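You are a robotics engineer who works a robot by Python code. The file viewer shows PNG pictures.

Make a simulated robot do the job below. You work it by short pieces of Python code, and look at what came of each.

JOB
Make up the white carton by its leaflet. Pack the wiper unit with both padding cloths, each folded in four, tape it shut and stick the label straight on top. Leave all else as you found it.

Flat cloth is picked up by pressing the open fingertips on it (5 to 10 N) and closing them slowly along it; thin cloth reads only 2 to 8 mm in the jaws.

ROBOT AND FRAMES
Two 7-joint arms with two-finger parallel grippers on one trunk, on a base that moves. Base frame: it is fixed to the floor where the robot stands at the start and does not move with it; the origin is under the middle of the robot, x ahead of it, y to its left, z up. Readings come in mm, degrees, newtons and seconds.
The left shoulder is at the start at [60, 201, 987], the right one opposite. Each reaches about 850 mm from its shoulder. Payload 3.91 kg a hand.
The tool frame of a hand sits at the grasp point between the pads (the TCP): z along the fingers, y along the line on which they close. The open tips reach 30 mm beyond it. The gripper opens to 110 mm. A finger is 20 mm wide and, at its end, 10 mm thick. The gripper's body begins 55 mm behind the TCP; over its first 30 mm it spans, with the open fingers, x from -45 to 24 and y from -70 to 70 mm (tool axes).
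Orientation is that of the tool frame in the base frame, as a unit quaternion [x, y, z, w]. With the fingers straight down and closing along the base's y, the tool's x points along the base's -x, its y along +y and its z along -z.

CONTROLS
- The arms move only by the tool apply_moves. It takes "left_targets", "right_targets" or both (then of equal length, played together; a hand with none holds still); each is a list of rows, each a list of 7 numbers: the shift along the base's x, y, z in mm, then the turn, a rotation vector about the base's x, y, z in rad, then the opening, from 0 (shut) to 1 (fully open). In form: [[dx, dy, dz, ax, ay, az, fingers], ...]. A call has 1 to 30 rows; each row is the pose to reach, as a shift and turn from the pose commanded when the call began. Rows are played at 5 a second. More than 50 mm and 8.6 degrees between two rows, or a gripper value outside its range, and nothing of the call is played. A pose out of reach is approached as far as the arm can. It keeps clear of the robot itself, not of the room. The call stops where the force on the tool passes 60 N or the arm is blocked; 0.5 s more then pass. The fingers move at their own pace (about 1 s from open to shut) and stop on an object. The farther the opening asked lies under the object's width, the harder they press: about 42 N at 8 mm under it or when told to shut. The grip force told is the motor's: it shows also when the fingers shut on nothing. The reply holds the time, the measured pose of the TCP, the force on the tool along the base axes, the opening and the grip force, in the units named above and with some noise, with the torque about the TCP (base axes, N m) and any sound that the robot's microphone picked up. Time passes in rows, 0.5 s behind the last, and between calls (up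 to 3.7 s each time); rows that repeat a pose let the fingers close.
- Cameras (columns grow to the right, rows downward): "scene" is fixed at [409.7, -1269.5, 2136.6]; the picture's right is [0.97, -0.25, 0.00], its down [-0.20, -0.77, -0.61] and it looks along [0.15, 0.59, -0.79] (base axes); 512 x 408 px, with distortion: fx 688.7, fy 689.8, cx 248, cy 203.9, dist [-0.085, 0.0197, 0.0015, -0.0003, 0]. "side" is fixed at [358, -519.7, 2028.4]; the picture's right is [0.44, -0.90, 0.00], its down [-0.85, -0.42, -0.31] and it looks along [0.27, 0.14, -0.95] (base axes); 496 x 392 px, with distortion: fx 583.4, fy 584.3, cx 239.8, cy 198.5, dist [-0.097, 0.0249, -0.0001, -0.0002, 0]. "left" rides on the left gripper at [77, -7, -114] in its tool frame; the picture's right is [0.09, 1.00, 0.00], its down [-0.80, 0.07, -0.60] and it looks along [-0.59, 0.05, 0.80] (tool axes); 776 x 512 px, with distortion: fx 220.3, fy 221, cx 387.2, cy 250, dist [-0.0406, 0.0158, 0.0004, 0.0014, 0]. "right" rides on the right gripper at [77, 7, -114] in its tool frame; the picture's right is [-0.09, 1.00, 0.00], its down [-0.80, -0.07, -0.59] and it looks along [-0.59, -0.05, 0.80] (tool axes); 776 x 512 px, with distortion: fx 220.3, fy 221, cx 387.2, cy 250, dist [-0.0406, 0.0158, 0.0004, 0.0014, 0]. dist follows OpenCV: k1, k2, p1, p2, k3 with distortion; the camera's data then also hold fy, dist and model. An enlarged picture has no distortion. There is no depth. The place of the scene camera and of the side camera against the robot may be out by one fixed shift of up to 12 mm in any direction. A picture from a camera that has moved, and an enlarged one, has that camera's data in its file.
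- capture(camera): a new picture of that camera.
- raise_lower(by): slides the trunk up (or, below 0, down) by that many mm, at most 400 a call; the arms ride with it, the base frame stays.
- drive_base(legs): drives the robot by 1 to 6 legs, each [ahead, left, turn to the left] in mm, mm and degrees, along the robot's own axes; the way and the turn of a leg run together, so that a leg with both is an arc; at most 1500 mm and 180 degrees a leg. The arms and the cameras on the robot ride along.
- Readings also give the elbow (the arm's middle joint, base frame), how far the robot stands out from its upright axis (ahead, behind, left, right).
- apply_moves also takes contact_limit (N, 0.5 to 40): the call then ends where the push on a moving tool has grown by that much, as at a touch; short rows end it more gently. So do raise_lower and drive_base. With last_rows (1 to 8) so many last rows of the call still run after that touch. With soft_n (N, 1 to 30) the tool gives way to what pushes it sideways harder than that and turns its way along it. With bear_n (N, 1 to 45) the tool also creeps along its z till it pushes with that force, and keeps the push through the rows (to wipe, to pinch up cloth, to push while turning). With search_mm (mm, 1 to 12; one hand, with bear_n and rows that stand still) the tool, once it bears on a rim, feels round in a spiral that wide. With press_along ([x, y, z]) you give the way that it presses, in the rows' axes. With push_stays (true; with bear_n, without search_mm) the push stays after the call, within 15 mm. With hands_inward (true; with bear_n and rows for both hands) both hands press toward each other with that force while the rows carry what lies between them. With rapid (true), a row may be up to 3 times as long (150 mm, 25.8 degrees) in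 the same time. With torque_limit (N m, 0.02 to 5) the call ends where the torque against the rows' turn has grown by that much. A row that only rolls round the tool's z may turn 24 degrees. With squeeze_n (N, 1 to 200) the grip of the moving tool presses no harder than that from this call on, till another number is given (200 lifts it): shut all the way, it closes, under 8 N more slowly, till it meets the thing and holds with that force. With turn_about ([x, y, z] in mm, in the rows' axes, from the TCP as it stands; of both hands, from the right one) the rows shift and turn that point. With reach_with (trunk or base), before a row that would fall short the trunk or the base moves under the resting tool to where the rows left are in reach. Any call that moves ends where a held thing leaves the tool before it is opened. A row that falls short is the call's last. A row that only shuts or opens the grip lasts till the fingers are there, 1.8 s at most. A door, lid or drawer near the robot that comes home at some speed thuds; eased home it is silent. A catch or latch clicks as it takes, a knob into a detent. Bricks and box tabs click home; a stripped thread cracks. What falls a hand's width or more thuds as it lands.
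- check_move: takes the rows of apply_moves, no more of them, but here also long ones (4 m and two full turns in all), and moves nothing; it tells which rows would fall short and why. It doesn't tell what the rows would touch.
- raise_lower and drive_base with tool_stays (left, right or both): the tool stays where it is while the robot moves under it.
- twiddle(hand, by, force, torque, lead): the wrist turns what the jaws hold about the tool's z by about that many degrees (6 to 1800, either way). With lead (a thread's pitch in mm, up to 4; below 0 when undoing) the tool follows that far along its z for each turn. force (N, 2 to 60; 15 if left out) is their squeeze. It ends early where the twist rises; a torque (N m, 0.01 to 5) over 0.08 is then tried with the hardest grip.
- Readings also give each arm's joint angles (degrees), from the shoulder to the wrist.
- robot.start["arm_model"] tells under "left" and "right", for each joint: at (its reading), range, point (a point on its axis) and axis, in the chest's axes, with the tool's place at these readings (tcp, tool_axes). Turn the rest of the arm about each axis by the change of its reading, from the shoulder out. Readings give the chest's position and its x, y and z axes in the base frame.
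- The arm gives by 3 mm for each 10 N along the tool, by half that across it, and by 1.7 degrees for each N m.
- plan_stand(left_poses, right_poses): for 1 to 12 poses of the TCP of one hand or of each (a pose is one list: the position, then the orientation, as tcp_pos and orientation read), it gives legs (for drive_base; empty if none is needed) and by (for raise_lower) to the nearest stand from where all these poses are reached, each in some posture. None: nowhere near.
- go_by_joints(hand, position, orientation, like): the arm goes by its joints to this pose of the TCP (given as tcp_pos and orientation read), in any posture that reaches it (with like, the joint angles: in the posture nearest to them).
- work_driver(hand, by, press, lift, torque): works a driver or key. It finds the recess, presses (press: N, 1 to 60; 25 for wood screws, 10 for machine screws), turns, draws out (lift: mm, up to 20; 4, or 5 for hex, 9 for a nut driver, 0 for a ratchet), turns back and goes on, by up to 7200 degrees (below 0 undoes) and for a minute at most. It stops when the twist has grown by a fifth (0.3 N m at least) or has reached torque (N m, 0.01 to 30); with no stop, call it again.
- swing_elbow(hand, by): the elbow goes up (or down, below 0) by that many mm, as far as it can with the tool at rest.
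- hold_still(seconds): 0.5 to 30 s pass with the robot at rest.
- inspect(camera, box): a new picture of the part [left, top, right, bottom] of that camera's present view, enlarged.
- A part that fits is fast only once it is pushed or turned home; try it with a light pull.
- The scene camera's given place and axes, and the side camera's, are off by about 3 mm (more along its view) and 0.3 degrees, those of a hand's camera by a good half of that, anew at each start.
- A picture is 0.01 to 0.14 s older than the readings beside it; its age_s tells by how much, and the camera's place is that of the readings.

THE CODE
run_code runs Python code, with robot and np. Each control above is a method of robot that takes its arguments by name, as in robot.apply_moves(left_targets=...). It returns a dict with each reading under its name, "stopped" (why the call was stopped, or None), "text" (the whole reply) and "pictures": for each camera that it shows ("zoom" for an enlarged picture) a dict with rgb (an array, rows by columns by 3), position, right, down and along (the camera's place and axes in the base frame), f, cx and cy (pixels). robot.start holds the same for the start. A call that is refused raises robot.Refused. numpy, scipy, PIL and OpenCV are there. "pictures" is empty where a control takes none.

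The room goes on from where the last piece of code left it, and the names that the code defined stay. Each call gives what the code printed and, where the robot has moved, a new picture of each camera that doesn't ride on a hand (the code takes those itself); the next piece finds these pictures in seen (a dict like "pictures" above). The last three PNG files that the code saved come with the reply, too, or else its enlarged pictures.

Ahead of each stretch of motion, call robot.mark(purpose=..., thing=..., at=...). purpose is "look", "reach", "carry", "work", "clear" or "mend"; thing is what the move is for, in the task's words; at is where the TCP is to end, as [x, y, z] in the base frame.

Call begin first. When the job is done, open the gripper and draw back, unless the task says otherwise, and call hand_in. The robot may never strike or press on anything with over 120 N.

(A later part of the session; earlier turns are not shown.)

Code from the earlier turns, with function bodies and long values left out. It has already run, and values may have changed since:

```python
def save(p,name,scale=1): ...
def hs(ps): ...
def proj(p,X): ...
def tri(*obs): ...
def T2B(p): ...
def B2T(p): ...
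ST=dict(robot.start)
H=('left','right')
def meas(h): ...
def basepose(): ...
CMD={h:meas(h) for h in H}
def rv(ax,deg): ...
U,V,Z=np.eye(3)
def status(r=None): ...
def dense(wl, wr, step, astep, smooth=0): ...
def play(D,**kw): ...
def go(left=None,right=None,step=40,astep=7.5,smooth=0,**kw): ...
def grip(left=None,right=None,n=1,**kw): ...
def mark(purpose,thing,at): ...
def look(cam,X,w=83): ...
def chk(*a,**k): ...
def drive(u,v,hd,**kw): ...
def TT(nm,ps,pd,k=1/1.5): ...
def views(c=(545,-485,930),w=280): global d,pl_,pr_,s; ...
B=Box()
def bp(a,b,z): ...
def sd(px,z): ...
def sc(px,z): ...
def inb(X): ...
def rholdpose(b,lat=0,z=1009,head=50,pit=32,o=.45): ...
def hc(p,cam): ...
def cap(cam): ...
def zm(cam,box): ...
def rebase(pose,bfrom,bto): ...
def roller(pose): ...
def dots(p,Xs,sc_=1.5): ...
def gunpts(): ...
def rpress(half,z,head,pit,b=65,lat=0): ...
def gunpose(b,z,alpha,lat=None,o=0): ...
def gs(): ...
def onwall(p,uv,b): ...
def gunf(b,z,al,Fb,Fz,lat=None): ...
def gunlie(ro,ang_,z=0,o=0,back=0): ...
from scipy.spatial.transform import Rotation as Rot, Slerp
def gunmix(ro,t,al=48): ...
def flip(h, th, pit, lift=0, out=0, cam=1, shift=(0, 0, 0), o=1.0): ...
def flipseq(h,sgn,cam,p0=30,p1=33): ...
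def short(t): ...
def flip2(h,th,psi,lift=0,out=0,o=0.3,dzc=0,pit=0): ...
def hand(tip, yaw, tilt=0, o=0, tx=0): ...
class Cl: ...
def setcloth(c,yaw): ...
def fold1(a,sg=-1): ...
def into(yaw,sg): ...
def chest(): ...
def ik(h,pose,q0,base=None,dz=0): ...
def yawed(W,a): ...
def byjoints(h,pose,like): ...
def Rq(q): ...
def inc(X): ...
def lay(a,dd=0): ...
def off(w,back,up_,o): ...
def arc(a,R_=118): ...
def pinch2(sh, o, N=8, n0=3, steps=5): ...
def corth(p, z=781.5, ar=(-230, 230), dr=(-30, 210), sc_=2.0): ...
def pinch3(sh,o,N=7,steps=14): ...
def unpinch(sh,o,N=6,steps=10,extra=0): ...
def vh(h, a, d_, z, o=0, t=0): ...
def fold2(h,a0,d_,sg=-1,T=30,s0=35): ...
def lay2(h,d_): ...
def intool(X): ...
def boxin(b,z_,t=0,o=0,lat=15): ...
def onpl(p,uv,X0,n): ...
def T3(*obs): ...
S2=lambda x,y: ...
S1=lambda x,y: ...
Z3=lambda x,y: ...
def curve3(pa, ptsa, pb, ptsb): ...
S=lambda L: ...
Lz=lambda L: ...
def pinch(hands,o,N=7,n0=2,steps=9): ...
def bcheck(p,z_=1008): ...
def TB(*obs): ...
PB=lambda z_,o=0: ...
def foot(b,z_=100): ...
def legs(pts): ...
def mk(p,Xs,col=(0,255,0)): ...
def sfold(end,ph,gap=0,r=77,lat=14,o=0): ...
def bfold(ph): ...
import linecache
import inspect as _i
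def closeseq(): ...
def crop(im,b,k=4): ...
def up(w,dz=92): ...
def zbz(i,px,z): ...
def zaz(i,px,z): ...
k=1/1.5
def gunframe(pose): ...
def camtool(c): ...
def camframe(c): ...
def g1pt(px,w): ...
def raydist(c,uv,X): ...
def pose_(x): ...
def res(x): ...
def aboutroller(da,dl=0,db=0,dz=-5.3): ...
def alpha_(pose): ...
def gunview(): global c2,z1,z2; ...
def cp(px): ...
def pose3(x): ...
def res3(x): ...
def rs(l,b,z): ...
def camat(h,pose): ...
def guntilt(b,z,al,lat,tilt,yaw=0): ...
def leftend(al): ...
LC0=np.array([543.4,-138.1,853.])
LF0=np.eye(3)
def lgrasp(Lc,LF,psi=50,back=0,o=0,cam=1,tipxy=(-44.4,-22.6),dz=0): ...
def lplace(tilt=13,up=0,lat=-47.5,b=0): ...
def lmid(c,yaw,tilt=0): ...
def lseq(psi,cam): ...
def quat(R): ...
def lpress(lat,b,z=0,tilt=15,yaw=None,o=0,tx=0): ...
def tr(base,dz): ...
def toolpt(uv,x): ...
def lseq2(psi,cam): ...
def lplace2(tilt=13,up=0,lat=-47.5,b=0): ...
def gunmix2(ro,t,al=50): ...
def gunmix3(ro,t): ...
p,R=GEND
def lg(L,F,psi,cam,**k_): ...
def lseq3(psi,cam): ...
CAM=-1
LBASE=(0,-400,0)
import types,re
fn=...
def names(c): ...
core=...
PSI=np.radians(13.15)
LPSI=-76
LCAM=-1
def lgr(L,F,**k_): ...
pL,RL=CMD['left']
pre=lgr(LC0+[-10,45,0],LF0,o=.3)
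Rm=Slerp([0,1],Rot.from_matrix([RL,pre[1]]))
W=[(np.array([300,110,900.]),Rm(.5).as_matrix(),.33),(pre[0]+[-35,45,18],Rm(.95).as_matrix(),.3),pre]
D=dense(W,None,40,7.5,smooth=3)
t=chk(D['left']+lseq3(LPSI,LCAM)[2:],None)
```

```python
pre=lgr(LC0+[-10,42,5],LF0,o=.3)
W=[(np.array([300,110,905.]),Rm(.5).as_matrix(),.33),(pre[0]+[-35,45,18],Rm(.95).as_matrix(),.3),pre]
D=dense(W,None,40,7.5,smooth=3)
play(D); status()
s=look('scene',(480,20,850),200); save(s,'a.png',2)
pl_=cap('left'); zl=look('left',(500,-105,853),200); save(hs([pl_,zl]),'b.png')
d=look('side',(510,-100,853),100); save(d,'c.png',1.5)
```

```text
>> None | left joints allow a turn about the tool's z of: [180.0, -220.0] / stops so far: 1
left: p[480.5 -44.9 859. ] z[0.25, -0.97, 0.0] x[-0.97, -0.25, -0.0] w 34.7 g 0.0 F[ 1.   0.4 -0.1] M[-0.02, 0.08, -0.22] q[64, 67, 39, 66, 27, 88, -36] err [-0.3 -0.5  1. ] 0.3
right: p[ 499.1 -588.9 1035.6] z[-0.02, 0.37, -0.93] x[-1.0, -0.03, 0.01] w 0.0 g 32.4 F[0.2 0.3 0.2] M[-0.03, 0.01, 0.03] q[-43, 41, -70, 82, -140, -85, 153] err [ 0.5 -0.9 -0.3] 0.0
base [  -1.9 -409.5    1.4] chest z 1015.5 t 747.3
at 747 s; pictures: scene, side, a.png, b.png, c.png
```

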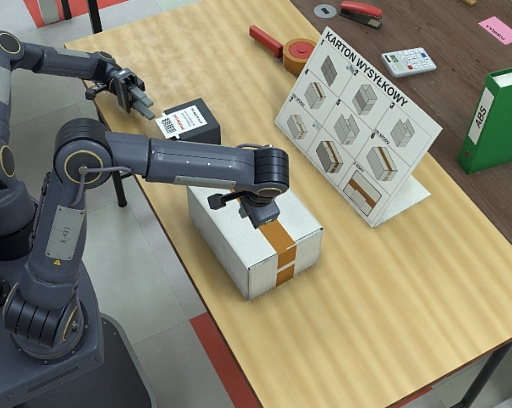

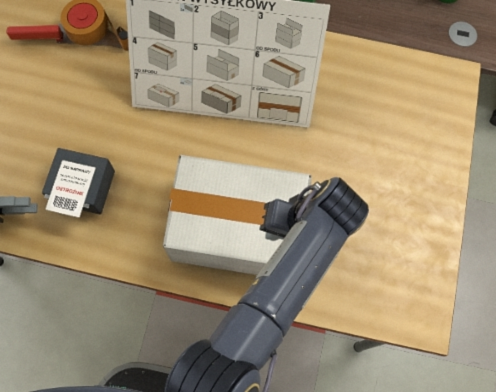

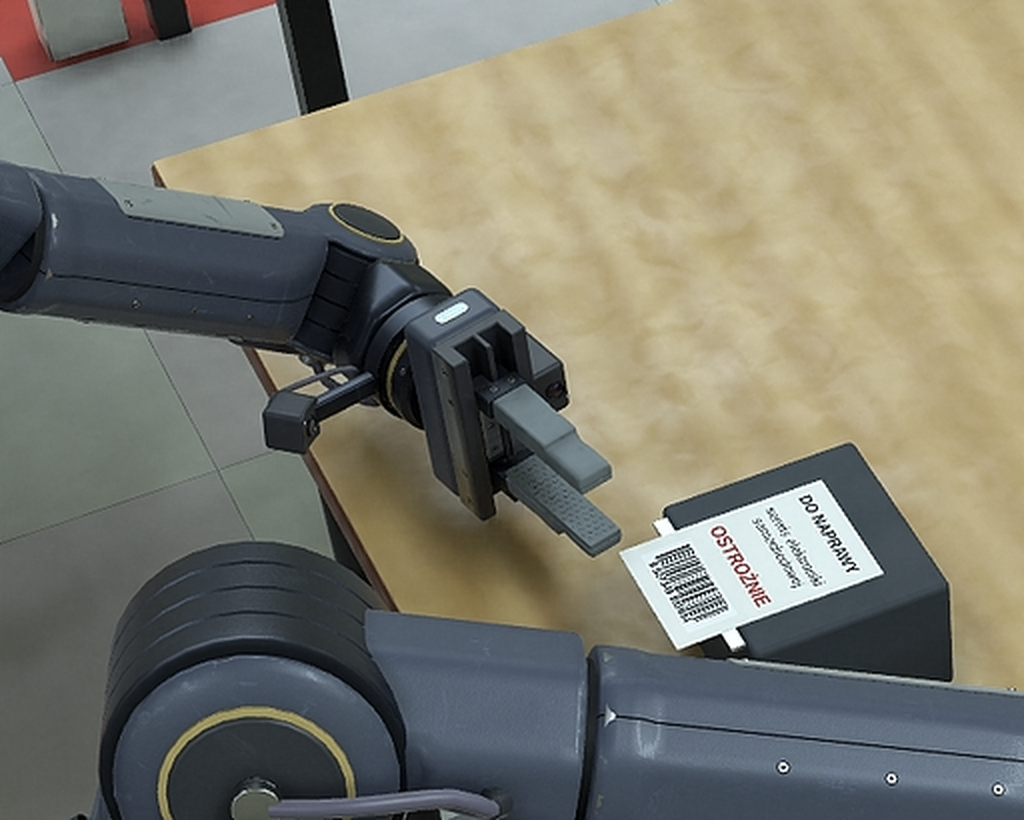

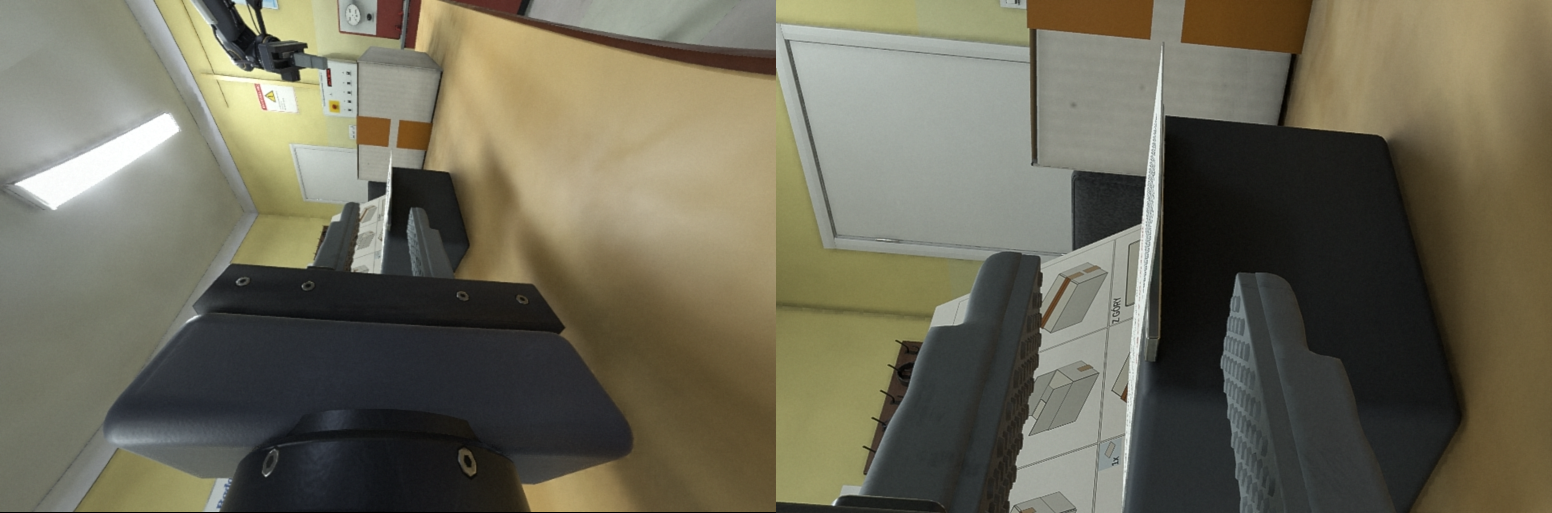

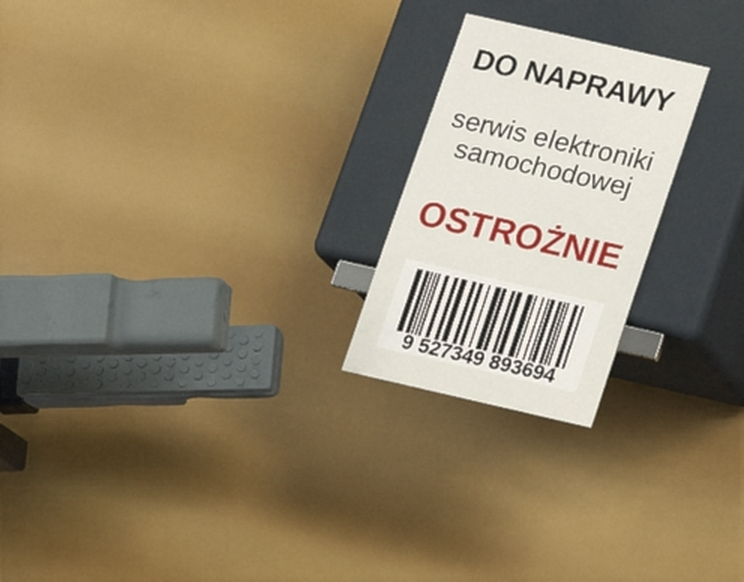

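```python
print('NR',tri((zl,(1163.5-776,42)),(d,(592*k,427*k)),(s,(679/2,649/2))))
print('NL',tri((d,(342*k,371*k)),(s,(619/2,553/2))), 'FL',tri((d,(465*k,13*k)),(s,(822/2,479/2))),'FR',tri((d,(710*k,68*k)),(s,(883/2,574/2))))
print('bar L front',tri((d,(331*k,283*k)),(s,(653/2,522/2))))
p,R=meas('left'); w_=ST['left_width']/2
for nm,pd,ps,tp in (('lower tip near',(277,389),(593,553),(10,w_,30)),('lower tip far',(281,328),(620,532),(-10,w_,30))):
    X,e=tri((d,(pd[0]*k,pd[1]*k)),(s,(ps[0]/2,ps[1]/2))); print(nm,X,e,'model',p+R@np.array(tp))
print('proj',np.round(proj(zl,[(486,-99.5,z_) for z_ in (851,853,855)]+[(486,-176.7,z_) for z_ in (851,853,855)]+[p+R@np.array([10,sg*w_,30]) for sg in (-1,1)])+[776,0]).tolist())
zz=zm('left',[345,130,435,250]); save(zz,'a.png',1.2); print(zz['rgb'].shape)
```

```text
NR (array([ 485.6, -179.6,  854.7]), [0.9, 0.9, 0.1])
NL (array([ 485. , -103.8,  854.4]), [0.3, 0.3]) FL (array([ 599.7, -103.4,  854.5]), [0.4, 0.4]) FR (array([ 598.7, -180.1,  854.6]), [0.1, 0.1])
bar L front (array([509.3, -92.3, 855.4]), [0.0, 0.0])
lower tip near [479.2 -78.8 834.8] [0.2, 0.2] model [478.2 -76.5 841.7]
lower tip far [496.2 -75.8 839.6] [0.2, 0.2] model [497.6 -71.6 841.7]
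proj [[1179.0, 223.0], [1169.0, 223.0], [1160.0, 222.0], [1178.0, 46.0], [1171.0, 46.0], [1164.0, 45.0], [1046.0, 254.0], [1233.0, 269.0]]
(513, 776, 3)
at 747 s; pictures: a.png
```

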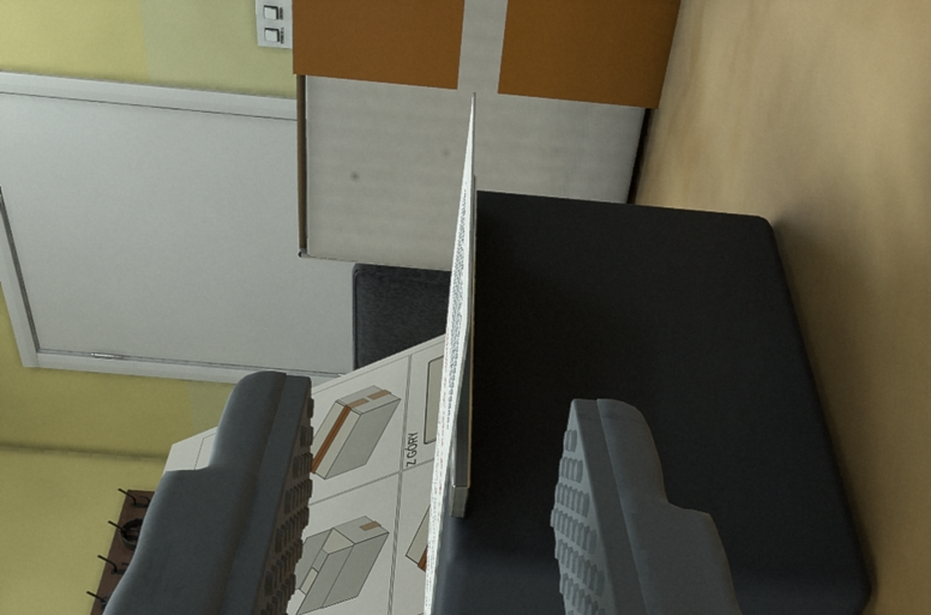

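```python
LC0=np.array([542.3,-141.0,854.3]); TIPXY=(-46.4,22.5)
def lgr(L,F,**k_): return lgrasp(L,F,LPSI,cam=LCAM,tipxy=TIPXY,**k_)
g0=lgr(LC0,LF0,o=.24); print(g0[0])
mark('reach','label',g0[0])
go([lgr(LC0+[-5,20,1],LF0,o=.26),g0],None,step=13,smooth=1); status()
d=look('side',(505,-110,853),60); zz=zm('left',[345,130,435,250]); save(hs([d,zz]),'a.png',1.2)
p,R=meas('left'); print('tip far corner',p+R@np.array([-10,0,30]))
```

```text
[488.6 -89.4 854.3]
>> None | left joints allow a turn about the tool's z of: [180.0, -230.0] / stops so far: 1
left: p[488.4 -90.  855. ] z[0.24, -0.97, 0.01] x[-0.97, -0.24, 0.0] w 25.8 g 0.2 F[1.2 0.7 0.2] M[0.01, 0.09, -0.26] q[62, 67, 40, 72, 28, 81, -38] err [-0.2 -0.6  0.7] 0.4
right: p[ 499.1 -588.8 1035.6] z[-0.02, 0.37, -0.93] x[-1.0, -0.03, 0.01] w 0.0 g 32.5 F[0.1 0.2 0. ] M[-0.01, 0.0, 0.02] q[-43, 41, -70, 82, -140, -85, 153] err [ 0.5 -0.8 -0.3] 0.0
base [  -1.9 -409.5    1.4] chest z 1015.5 t 748.8
tip far corner [ 505.4 -116.6  855.2]
at 749 s; pictures: scene, side, a.png
```

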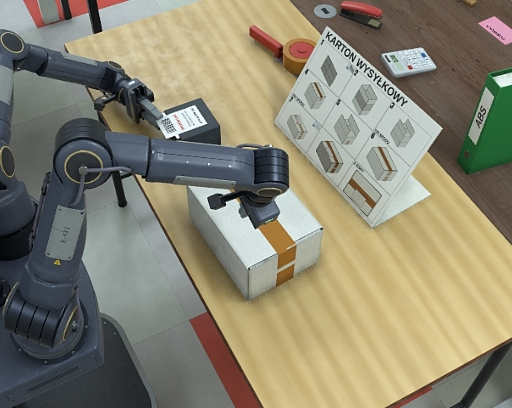

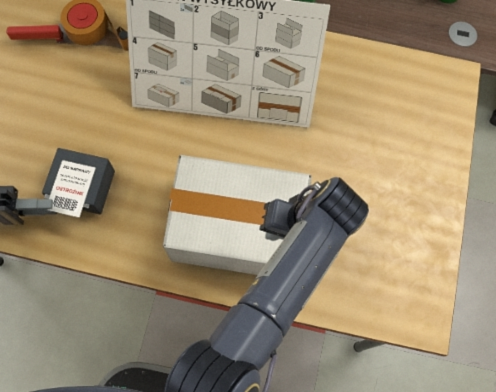

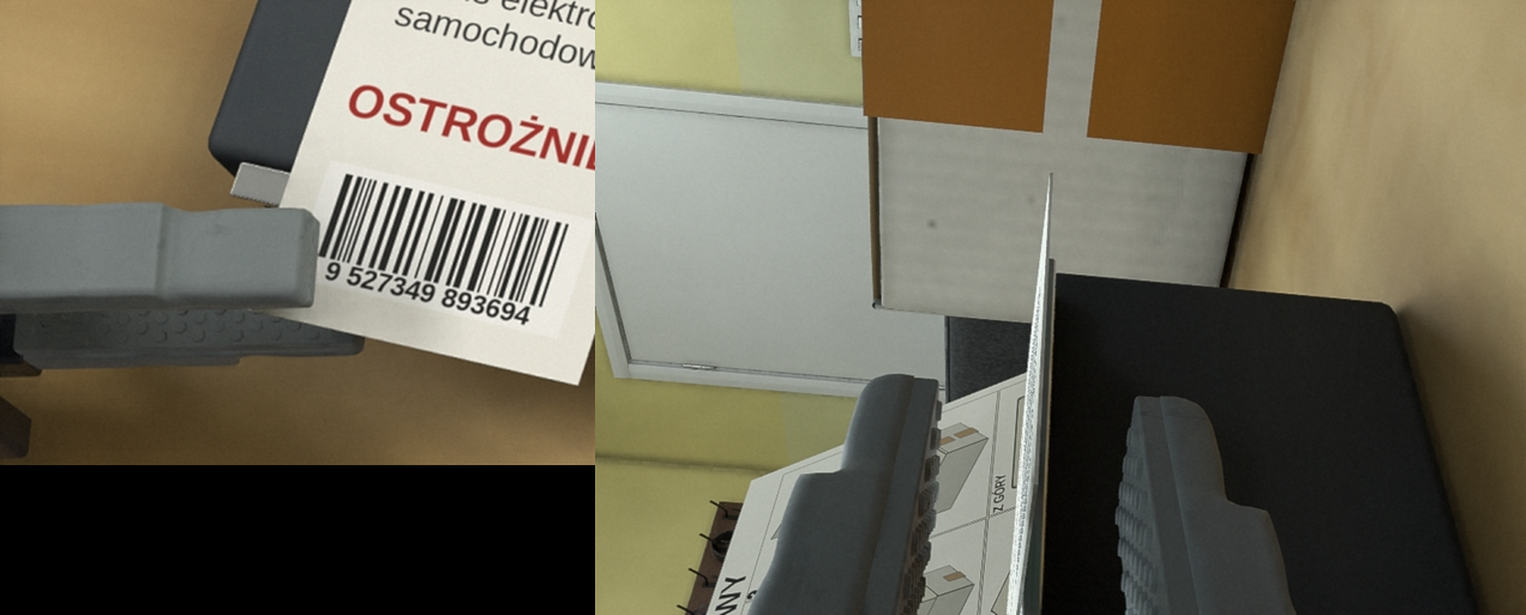

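```python
grip(left=0,n=2,squeeze_n=200); status()
LG0=meas('left'); d0=look('side',(540,-140,853),100)
mark('carry','label',lgr(*lplace2())[0])
go([lgr(LC0+[-12,0,2],LF0),lgr(LC0+[-26,0,8],LF0)],None,step=6,contact_limit=12); status()
d=look('side',(520,-140,860),100); zz=zm('left',[345,130,435,250]); save(hs([d,zz]),'a.png',1.2)
s=look('scene',(520,-140,860),90); save(s,'b.png',1.5)
```

```text
>> None | left joints allow a turn about the tool's z of: [180.0, -230.0] / stops so far: 1
left: p[487.9 -89.6 855.4] z[0.24, -0.97, 0.0] x[-0.97, -0.24, -0.01] w 0.0 g 41.3 F[1.5 0.5 0.8] M[-0.0, 0.07, -0.36] q[62, 67, 40, 73, 28, 81, -38] err [-0.7 -0.3  1.1] 0.3
right: p[ 499.1 -588.9 1035.6] z[-0.02, 0.37, -0.93] x[-1.0, -0.03, 0.01] w 0.0 g 32.2 F[0.5 0.2 0.4] M[-0.03, 0.04, 0.04] q[-43, 41, -70, 82, -140, -85, 153] err [ 0.5 -0.9 -0.3] 0.0
base [  -1.9 -409.5    1.4] chest z 1015.5 t 749.6
>> None | left joints allow a turn about the tool's z of: [190.0, -230.0] / stops so far: 1
left: p[462.3 -89.7 863.1] z[0.24, -0.97, -0.0] x[-0.97, -0.24, -0.01] w 0.0 g 41.5 F[ 1.3  0.7 -0.1] M[-0.01, 0.08, -0.28] q[66, 64, 40, 79, 28, 80, -40] err [-0.3 -0.3  0.8] 0.3
right: p[ 499.  -588.9 1035.7] z[-0.02, 0.37, -0.93] x[-1.0, -0.03, 0.01] w 0.0 g 32.9 F[0.4 0.3 0.1] M[-0.03, 0.04, 0.04] q[-43, 41, -70, 82, -140, -85, 153] err [ 0.4 -0.9 -0.2] 0.0
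base [  -1.9 -409.5    1.4] chest z 1015.5 t 751.2
at 751 s; pictures: scene, side, a.png, b.png
```

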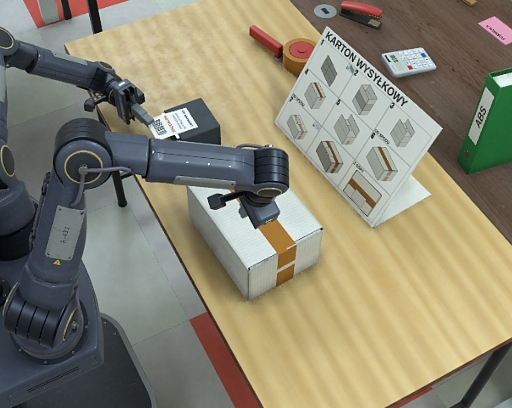

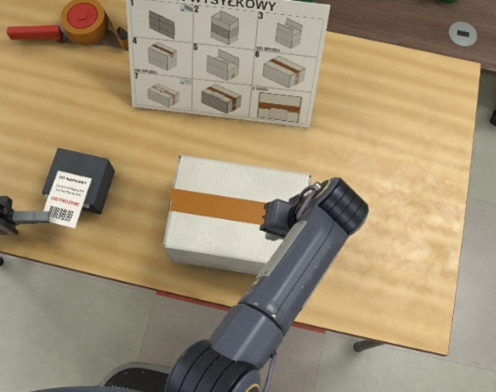

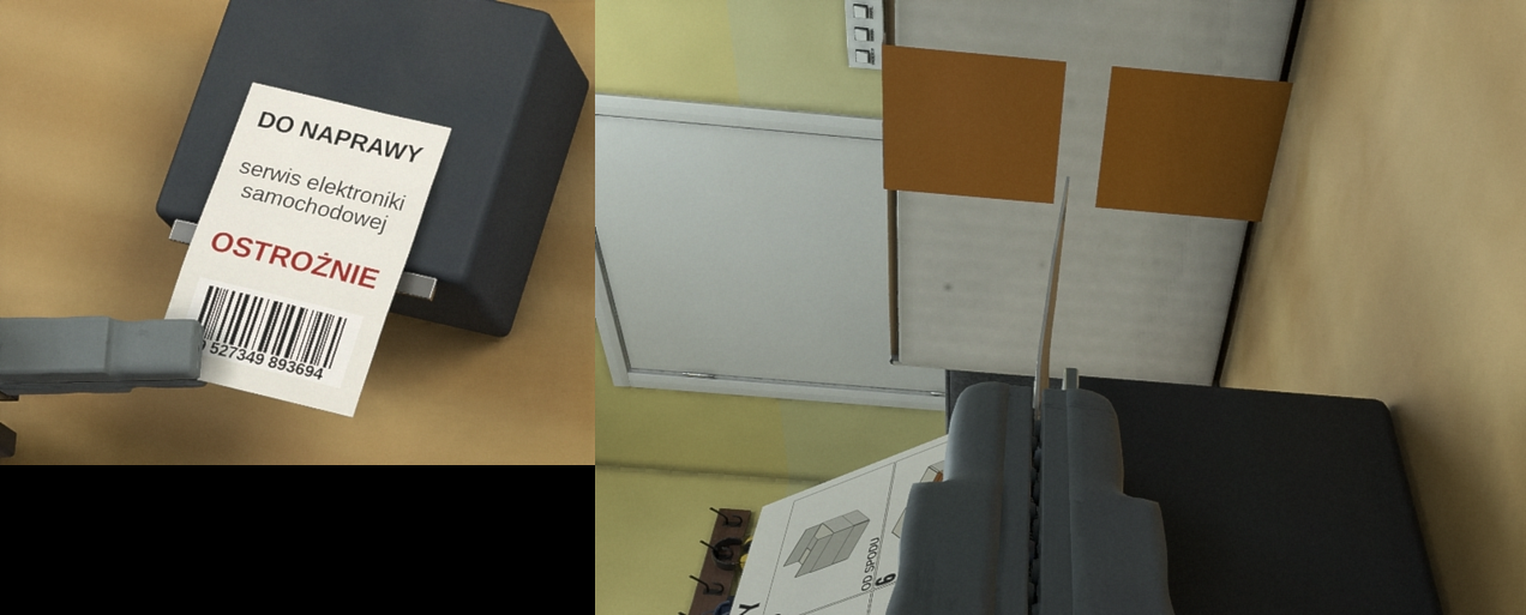

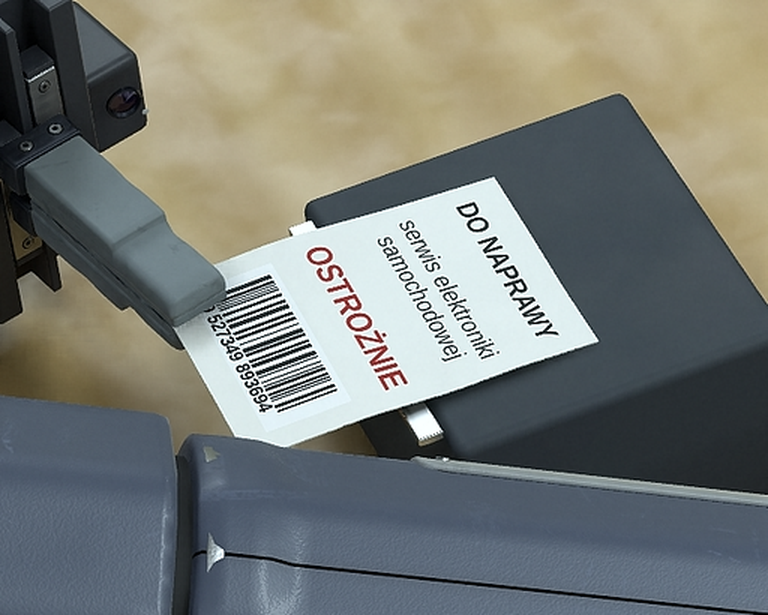

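```python
q=1/1.2
cFL,e1=tri((d,(253*q,82*q)),(s,(495*k,177*k))); cFR,e2=tri((d,(452*q,128*q)),(s,(599*k,342*k))); cNR,e3=tri((d,(354*q,416*q)),(zz,(1067*q-496,177*q)))
p,R=meas('left'); print(cFL,e1,cFR,e2,cNR,e3)
Lc_,LF_=LC0+[-26,0,8],LF0
print('in label frame',[ (X-(Lc_+p-CMD['left'][0])).round(1).tolist() for X in (cFL,cFR,cNR)])
def lway(c,yaw,tilt=0): return lgr(np.array(c,float),rv(B.ev,tilt)@rv(Z,yaw))
hov=lgr(*lplace2(13,22))
LW=[lway((508,-170,905),8),lway((510,-300,965),45,3),lway((510,-450,972),82,9),hov]
RW=[(*CMD['right'],0),lpress(-25,-80,88,22),lpress(-8,-70,80,22),lpress(0,-62,70,22)]
D=dense(LW,RW,36,6.5,smooth=3); t=chk(D['left']+[lgr(*lplace2())]*2,D['right']+[RW[-1],lpress(-12,0,3,22)]); print(t[:300],len(D['left']))
print(np.round([x[0] for x in D['left']]).tolist())
```

```text
[ 573.6 -103.6  857.4] [0.3, 0.3] [ 573.4 -179.6  854.6] [0.1, 0.1] [ 460.4 -179.5  859.4] [0.8, 0.8]
in label frame [[57.6, 37.7, -5.7], [57.4, -38.2, -8.5], [-55.6, -38.1, -3.7]]
every row is in reach 16
[[455.0, -112.0, 885.0], [449.0, -137.0, 904.0], [445.0, -164.0, 918.0], [443.0, -193.0, 929.0], [441.0, -222.0, 940.0], [439.0, -252.0, 951.0], [438.0, -281.0, 960.0], [438.0, -311.0, 967.0], [439.0, -343.0, 971.0], [442.0, -375.0, 974.0], [445.0, -407.0, 976.0], [447.0, -439.0, 978.0], [450.0, -471.0, 978.0], [454.0, -503.0, 975.0], [459.0, -535.0, 968.0], [465.0, -567.0, 958.0]]
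at 751 s; pictures: scene, side
```

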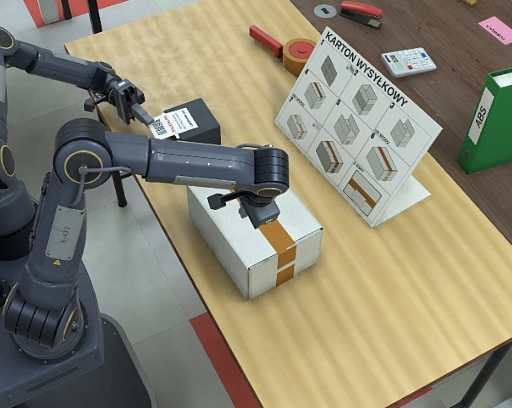

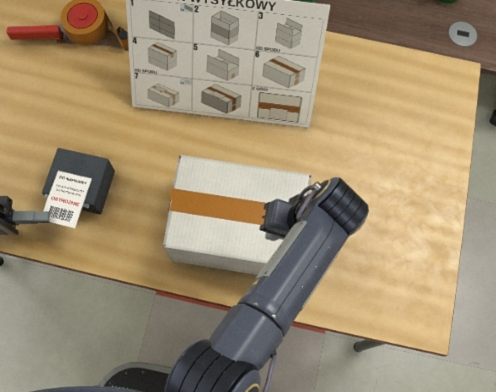

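```python
go([lgr(LC0+[-38,-3,22],LF0),lgr(LC0+[-46,-22,48],rv(Z,4))],None,step=14,smooth=1); status()
Lx=LC0+[-46,-22,48]
d=look('side',Lx,100); zz=zm('left',[345,130,435,250]); save(hs([d,zz]),'a.png',1.2)
s=look('scene',Lx,90); save(s,'b.png',1.5)
```

```text
>> None | left joints allow a turn about the tool's z of: [190.0, -230.0] / stops so far: 1
left: p[ 438.6 -116.   902.8] z[0.31, -0.95, -0.0] x[-0.95, -0.31, 0.0] w 0.0 g 41.6 F[ 1.1  0.4 -0.4] M[-0.04, 0.07, -0.24] q[72, 56, 44, 94, 32, 71, -42] err [-0.6 -0.8  0.5] 0.1
right: p[ 499.2 -588.9 1035.6] z[-0.02, 0.37, -0.93] x[-1.0, -0.03, 0.01] w 0.0 g 32.6 F[ 0.4  0.3 -0.1] M[-0.02, 0.03, 0.03] q[-43, 41, -70, 82, -140, -85, 153] err [ 0.6 -1.  -0.3] 0.0
base [  -1.9 -409.5    1.4] chest z 1015.4 t 752.5
at 752 s; pictures: scene, side, a.png, b.png
```

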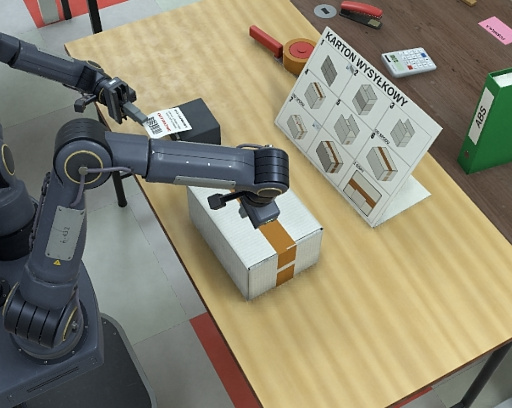

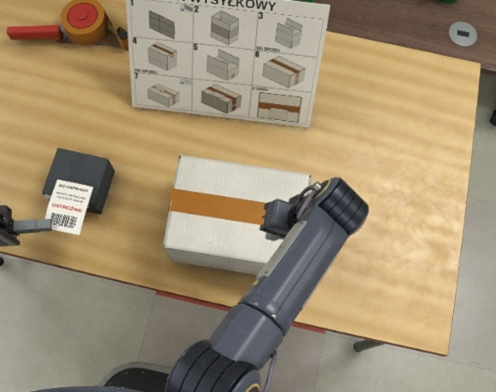

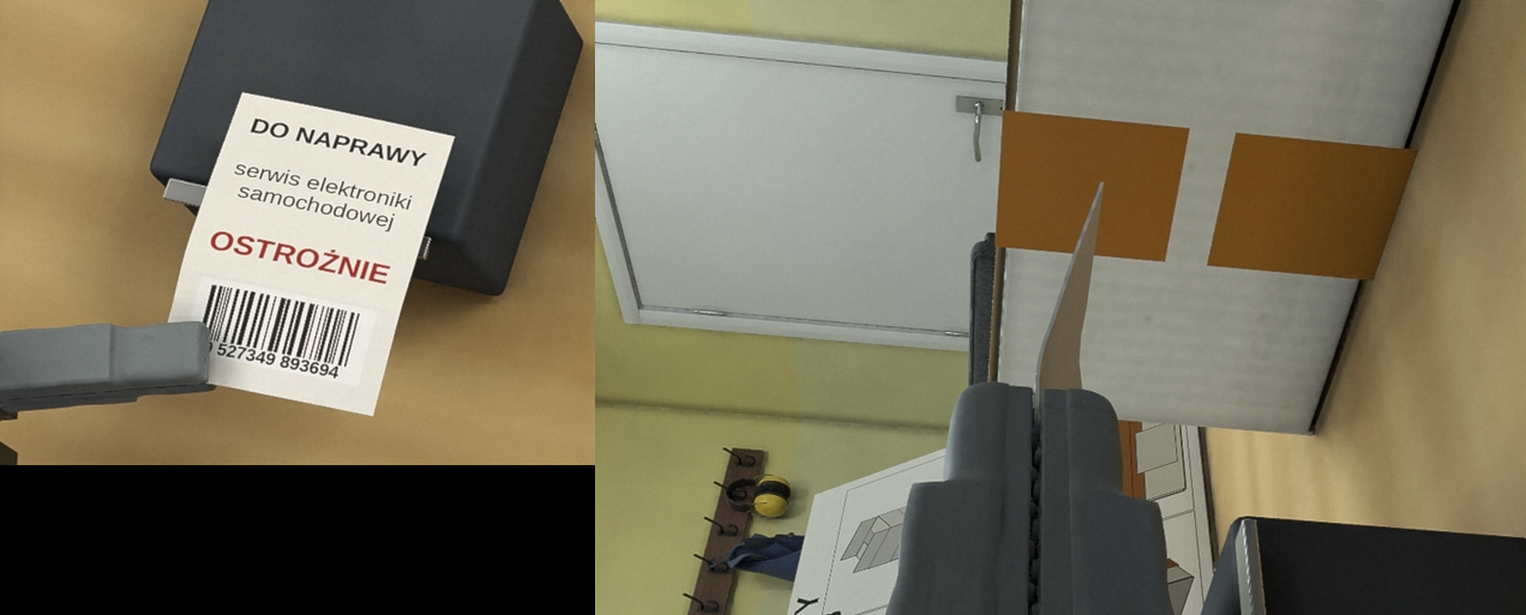

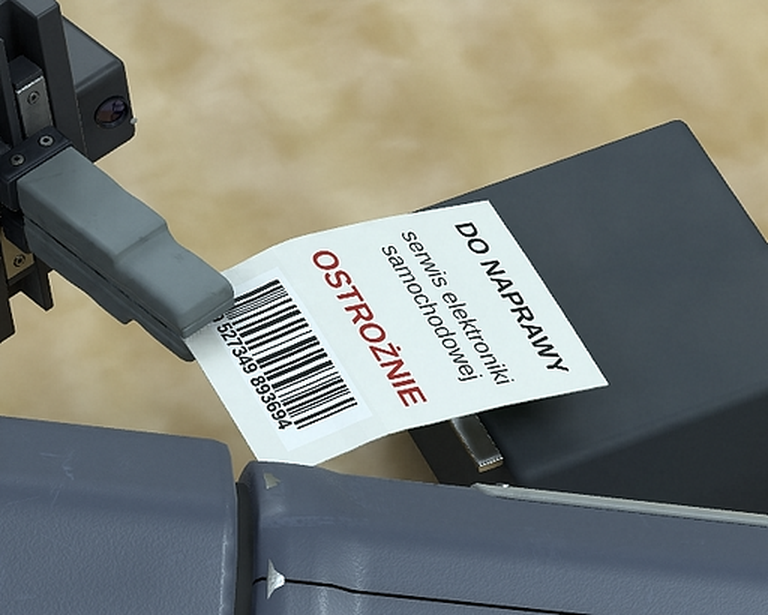

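```python
p,R=meas('left')
def labframe(pose):
    p,R=pose[:2]; p0_,R0_,_=lgr(np.zeros(3),np.eye(3)); F=R@R0_.T; return p-F@p0_,F
Lc_,LF_=labframe((p,R))
cFL,e1=tri((d,(242*q,92*q)),(s,(488*k,200*k))); cFR,e2=tri((d,(455*q,136*q)),(s,(608*k,385*k))); cNR,e3=tri((d,(374*q,416*q)),(zz,(1102*q-496,183*q)))
print(e1,e2,e3,[ (LF_.T@(X-Lc_)).round(1).tolist() for X in (cFL,cFR,cNR)])
for nm,a_,b_ in (('OSTR O',(222,241),(325,260)),('E',(382,273),(413,400)),('D',(257,126),(467,229)),('Y',(420,160),(560,366))):
    X,e=tri((d,(a_[0]*q,a_[1]*q)),(s,(b_[0]*k,b_[1]*k))); print(nm,(LF_.T@(X-Lc_)).round(1),e)
```

```text
[0.2, 0.2] [0.0, 0.0] [1.0, 1.0] [[53.8, 40.8, -17.8], [53.2, -34.2, -31.0], [-56.3, -36.6, -9.9]]
OSTR O [-6.4 26.8  0.2] [0.1, 0.1]
E [ -6.4 -27.1 -11.1] [0.1, 0.1]
D [ 41.7  31.6 -16.1] [0.3, 0.3]
Y [ 40.9 -26.4 -23.6] [0.8, 0.8]
at 752 s; pictures: none, as the robot has not moved
```

```python
hov=lgr(*lplace2(4,42))
LW=[lway((503,-235,945),22),lway((508,-330,978),50,1),lway((510,-450,982),82,3),hov]
RW=[(*CMD['right'],0),lpress(-30,-85,88,22),lpress(-5,-80,82,22),lpress(8,-78,75,22)]
D=dense(LW,RW,36,6.5,smooth=3); t=chk(D['left']+[lgr(*lplace2(4,14))]*2,D['right']+[lpress(-20,0,45,22),lpress(-35,35,0,22)]); print(t[:300],len(D['left']))
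print(np.round([labframe(x)[0] for x in D['left']]).tolist())
if t.startswith('every'):
    mark('carry','label onto the near flap',lgr(*lplace2(4,14))[0])
    play(D); status()
    views(bp(-45,0,940),130)
```

```text
every row is in reach 15
[[499.0, -188.0, 917.0], [502.0, -211.0, 930.0], [504.0, -234.0, 943.0], [506.0, -256.0, 952.0], [507.0, -277.0, 960.0], [508.0, -298.0, 967.0], [509.0, -319.0, 973.0], [510.0, -340.0, 977.0], [511.0, -362.0, 979.0], [512.0, -385.0, 980.0], [512.0, -408.0, 980.0], [511.0, -432.0, 980.0], [511.0, -456.0, 977.0], [511.0, -483.0, 970.0], [511.0, -510.0, 960.0]]
>> None | left joints allow a turn about the tool's z of: [210.0, -140.0] / right joints allow a turn about the tool's z of: [20.0, -340.0] / stops so far: 1
left: p[ 463.  -567.4  964.3] z[0.95, 0.31, -0.07] x[0.31, -0.95, -0.02] w 0.0 g 40.7 F[ 0.6  0.2 -0.1] M[-0.01, 0.18, 0.02] q[-36, 80, 38, 86, 47, -114, 35] err [-0.  -0.3  0.4] 0.3
right: p[ 572.9 -596.3 1018.2] z[-0.02, 0.38, -0.93] x[-1.0, -0.07, -0.0] w 0.0 g 32.2 F[-0.   0.3  0.5] M[-0.05, -0.02, 0.02] q[-30, 52, -67, 63, -132, -92, 152] err [ 0.9 -0.8  0.4] 0.1
base [  -1.9 -409.5    1.4] chest z 1015.1 t 758.4
at 758 s; pictures: scene, side, a.png, b.png
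```

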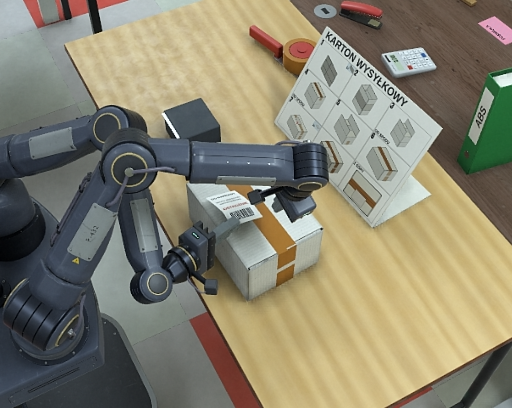

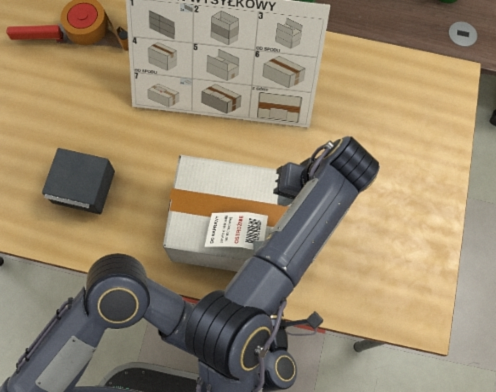

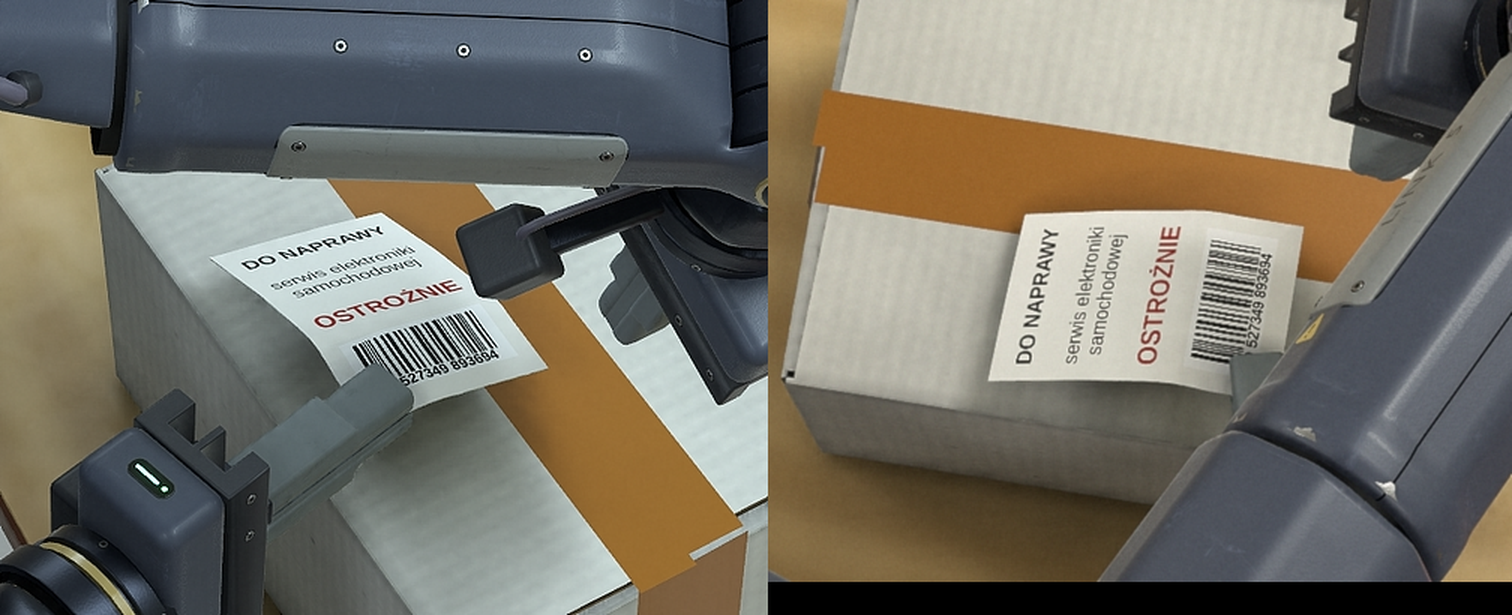

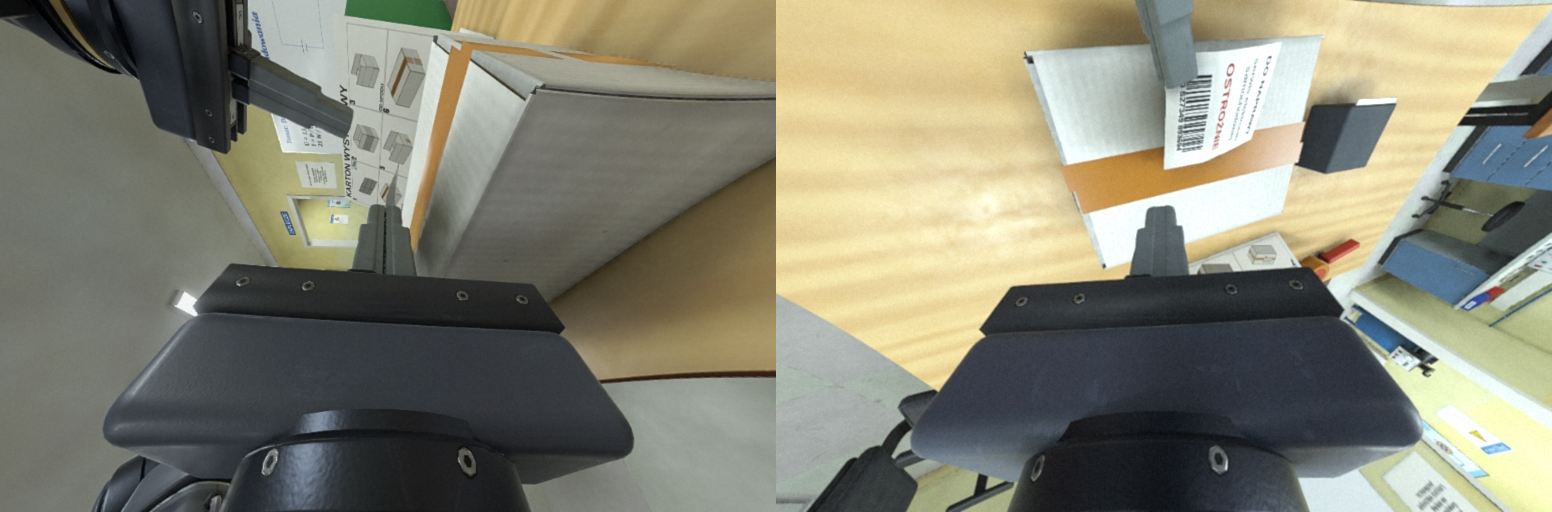

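```python
for nm,a_,b_ in (('near-left',(210,257),(989,381)),('far-left',(382,212),(1025,214)),('far-right',(548,370),(1303,226))): print(inb(TT(nm,a_,b_)))
print('tape edges',[inb(sd(px,915.3)) for px in ((820,202),(1015,231),(1340,280),(823,90),(1400,179))])
print('corners',inb(sd((790,375),912.5)),inb(sc((106,171),912.5)),[inb(sc(px,915.3)) for px in ((487,388),(638,592),(742,527))])
print(inb(meas('left')[0]+30*meas('left')[1][:,2]))
```

```text
near-left [ 463.8 -462.5  945.1] [0.2, 0.2]
[-91.1  50.6 945.1]
far-left [ 537.4 -457.6  923.6] [0.3, 0.3]
[-17.3  50.6 923.6]
far-right [ 550.4 -566.4  945.1] [0.1, 0.1]
[-11.6 -58.8 945.1]
tape edges [array([-23.3, 133.3, 915.3]), array([-22.8,  54.2, 915.3]), array([-22.4, -76.6, 915.3]), array([ 23.4, 141.3, 915.3]), array([ 22.9, -94.5, 915.3])]
corners [-94.1 131.6 912.5] [-93.3 131.6 912.5] [array([-23.3, -35.7, 915.3]), array([ -24.7, -140.7,  915.3]), array([  22.7, -136.8,  915.3])]
[-69.9 -46.7 962.2]
at 758 s; pictures: none, as the robot has not moved
```

```python
ZTOP=915.3
def llay(h,roll=6,tilt=2,dyaw=-1,dl=1.5,db=1,back=0,o=0):
    LF=rv(B.eu,roll)@rv(B.ev,tilt)@rv(Z,dyaw)@np.stack([B.ev,-B.eu,Z],1)
    tip=bp(-70+dl,-46.4+db,ZTOP+h)
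    return lgr(tip-LF@np.array([*TIPXY,0]),LF,back=back,o=o)
W=[llay(32,6,2.5),llay(22),llay(16.5)]
print(short(chk(W,None)))
go(W,None,step=8,astep=3,smooth=1); status()
views(bp(-45,0,925),130)
zz=zm('left',[345,130,465,250]); save(zz,'c.png',1.2)
```

```text
OK
>> None | left joints allow a turn about the tool's z of: [220.0, -140.0] / stops so far: 1
left: p[ 464.1 -566.8  933.2] z[0.96, 0.3, -0.02] x[0.29, -0.95, -0.11] w 0.0 g 41.3 F[0.8 0.1 0.3] M[-0.03, 0.23, 0.03] q[-42, 81, 26, 86, 53, -109, 38] err [ 0.1 -1.1  1.1] 0.5
right: p[ 572.1 -596.3 1018.1] z[-0.02, 0.38, -0.93] x[-1.0, -0.07, -0.0] w 0.0 g 32.6 F[0.2 0.4 0.2] M[-0.04, 0.01, 0.03] q[-30, 52, -67, 64, -132, -92, 152] err [ 0.1 -0.8  0.3] 0.1
base [  -1.9 -409.5    1.4] chest z 1014.9 t 759.8
at 760 s; pictures: scene, side, a.png, b.png, c.png
```

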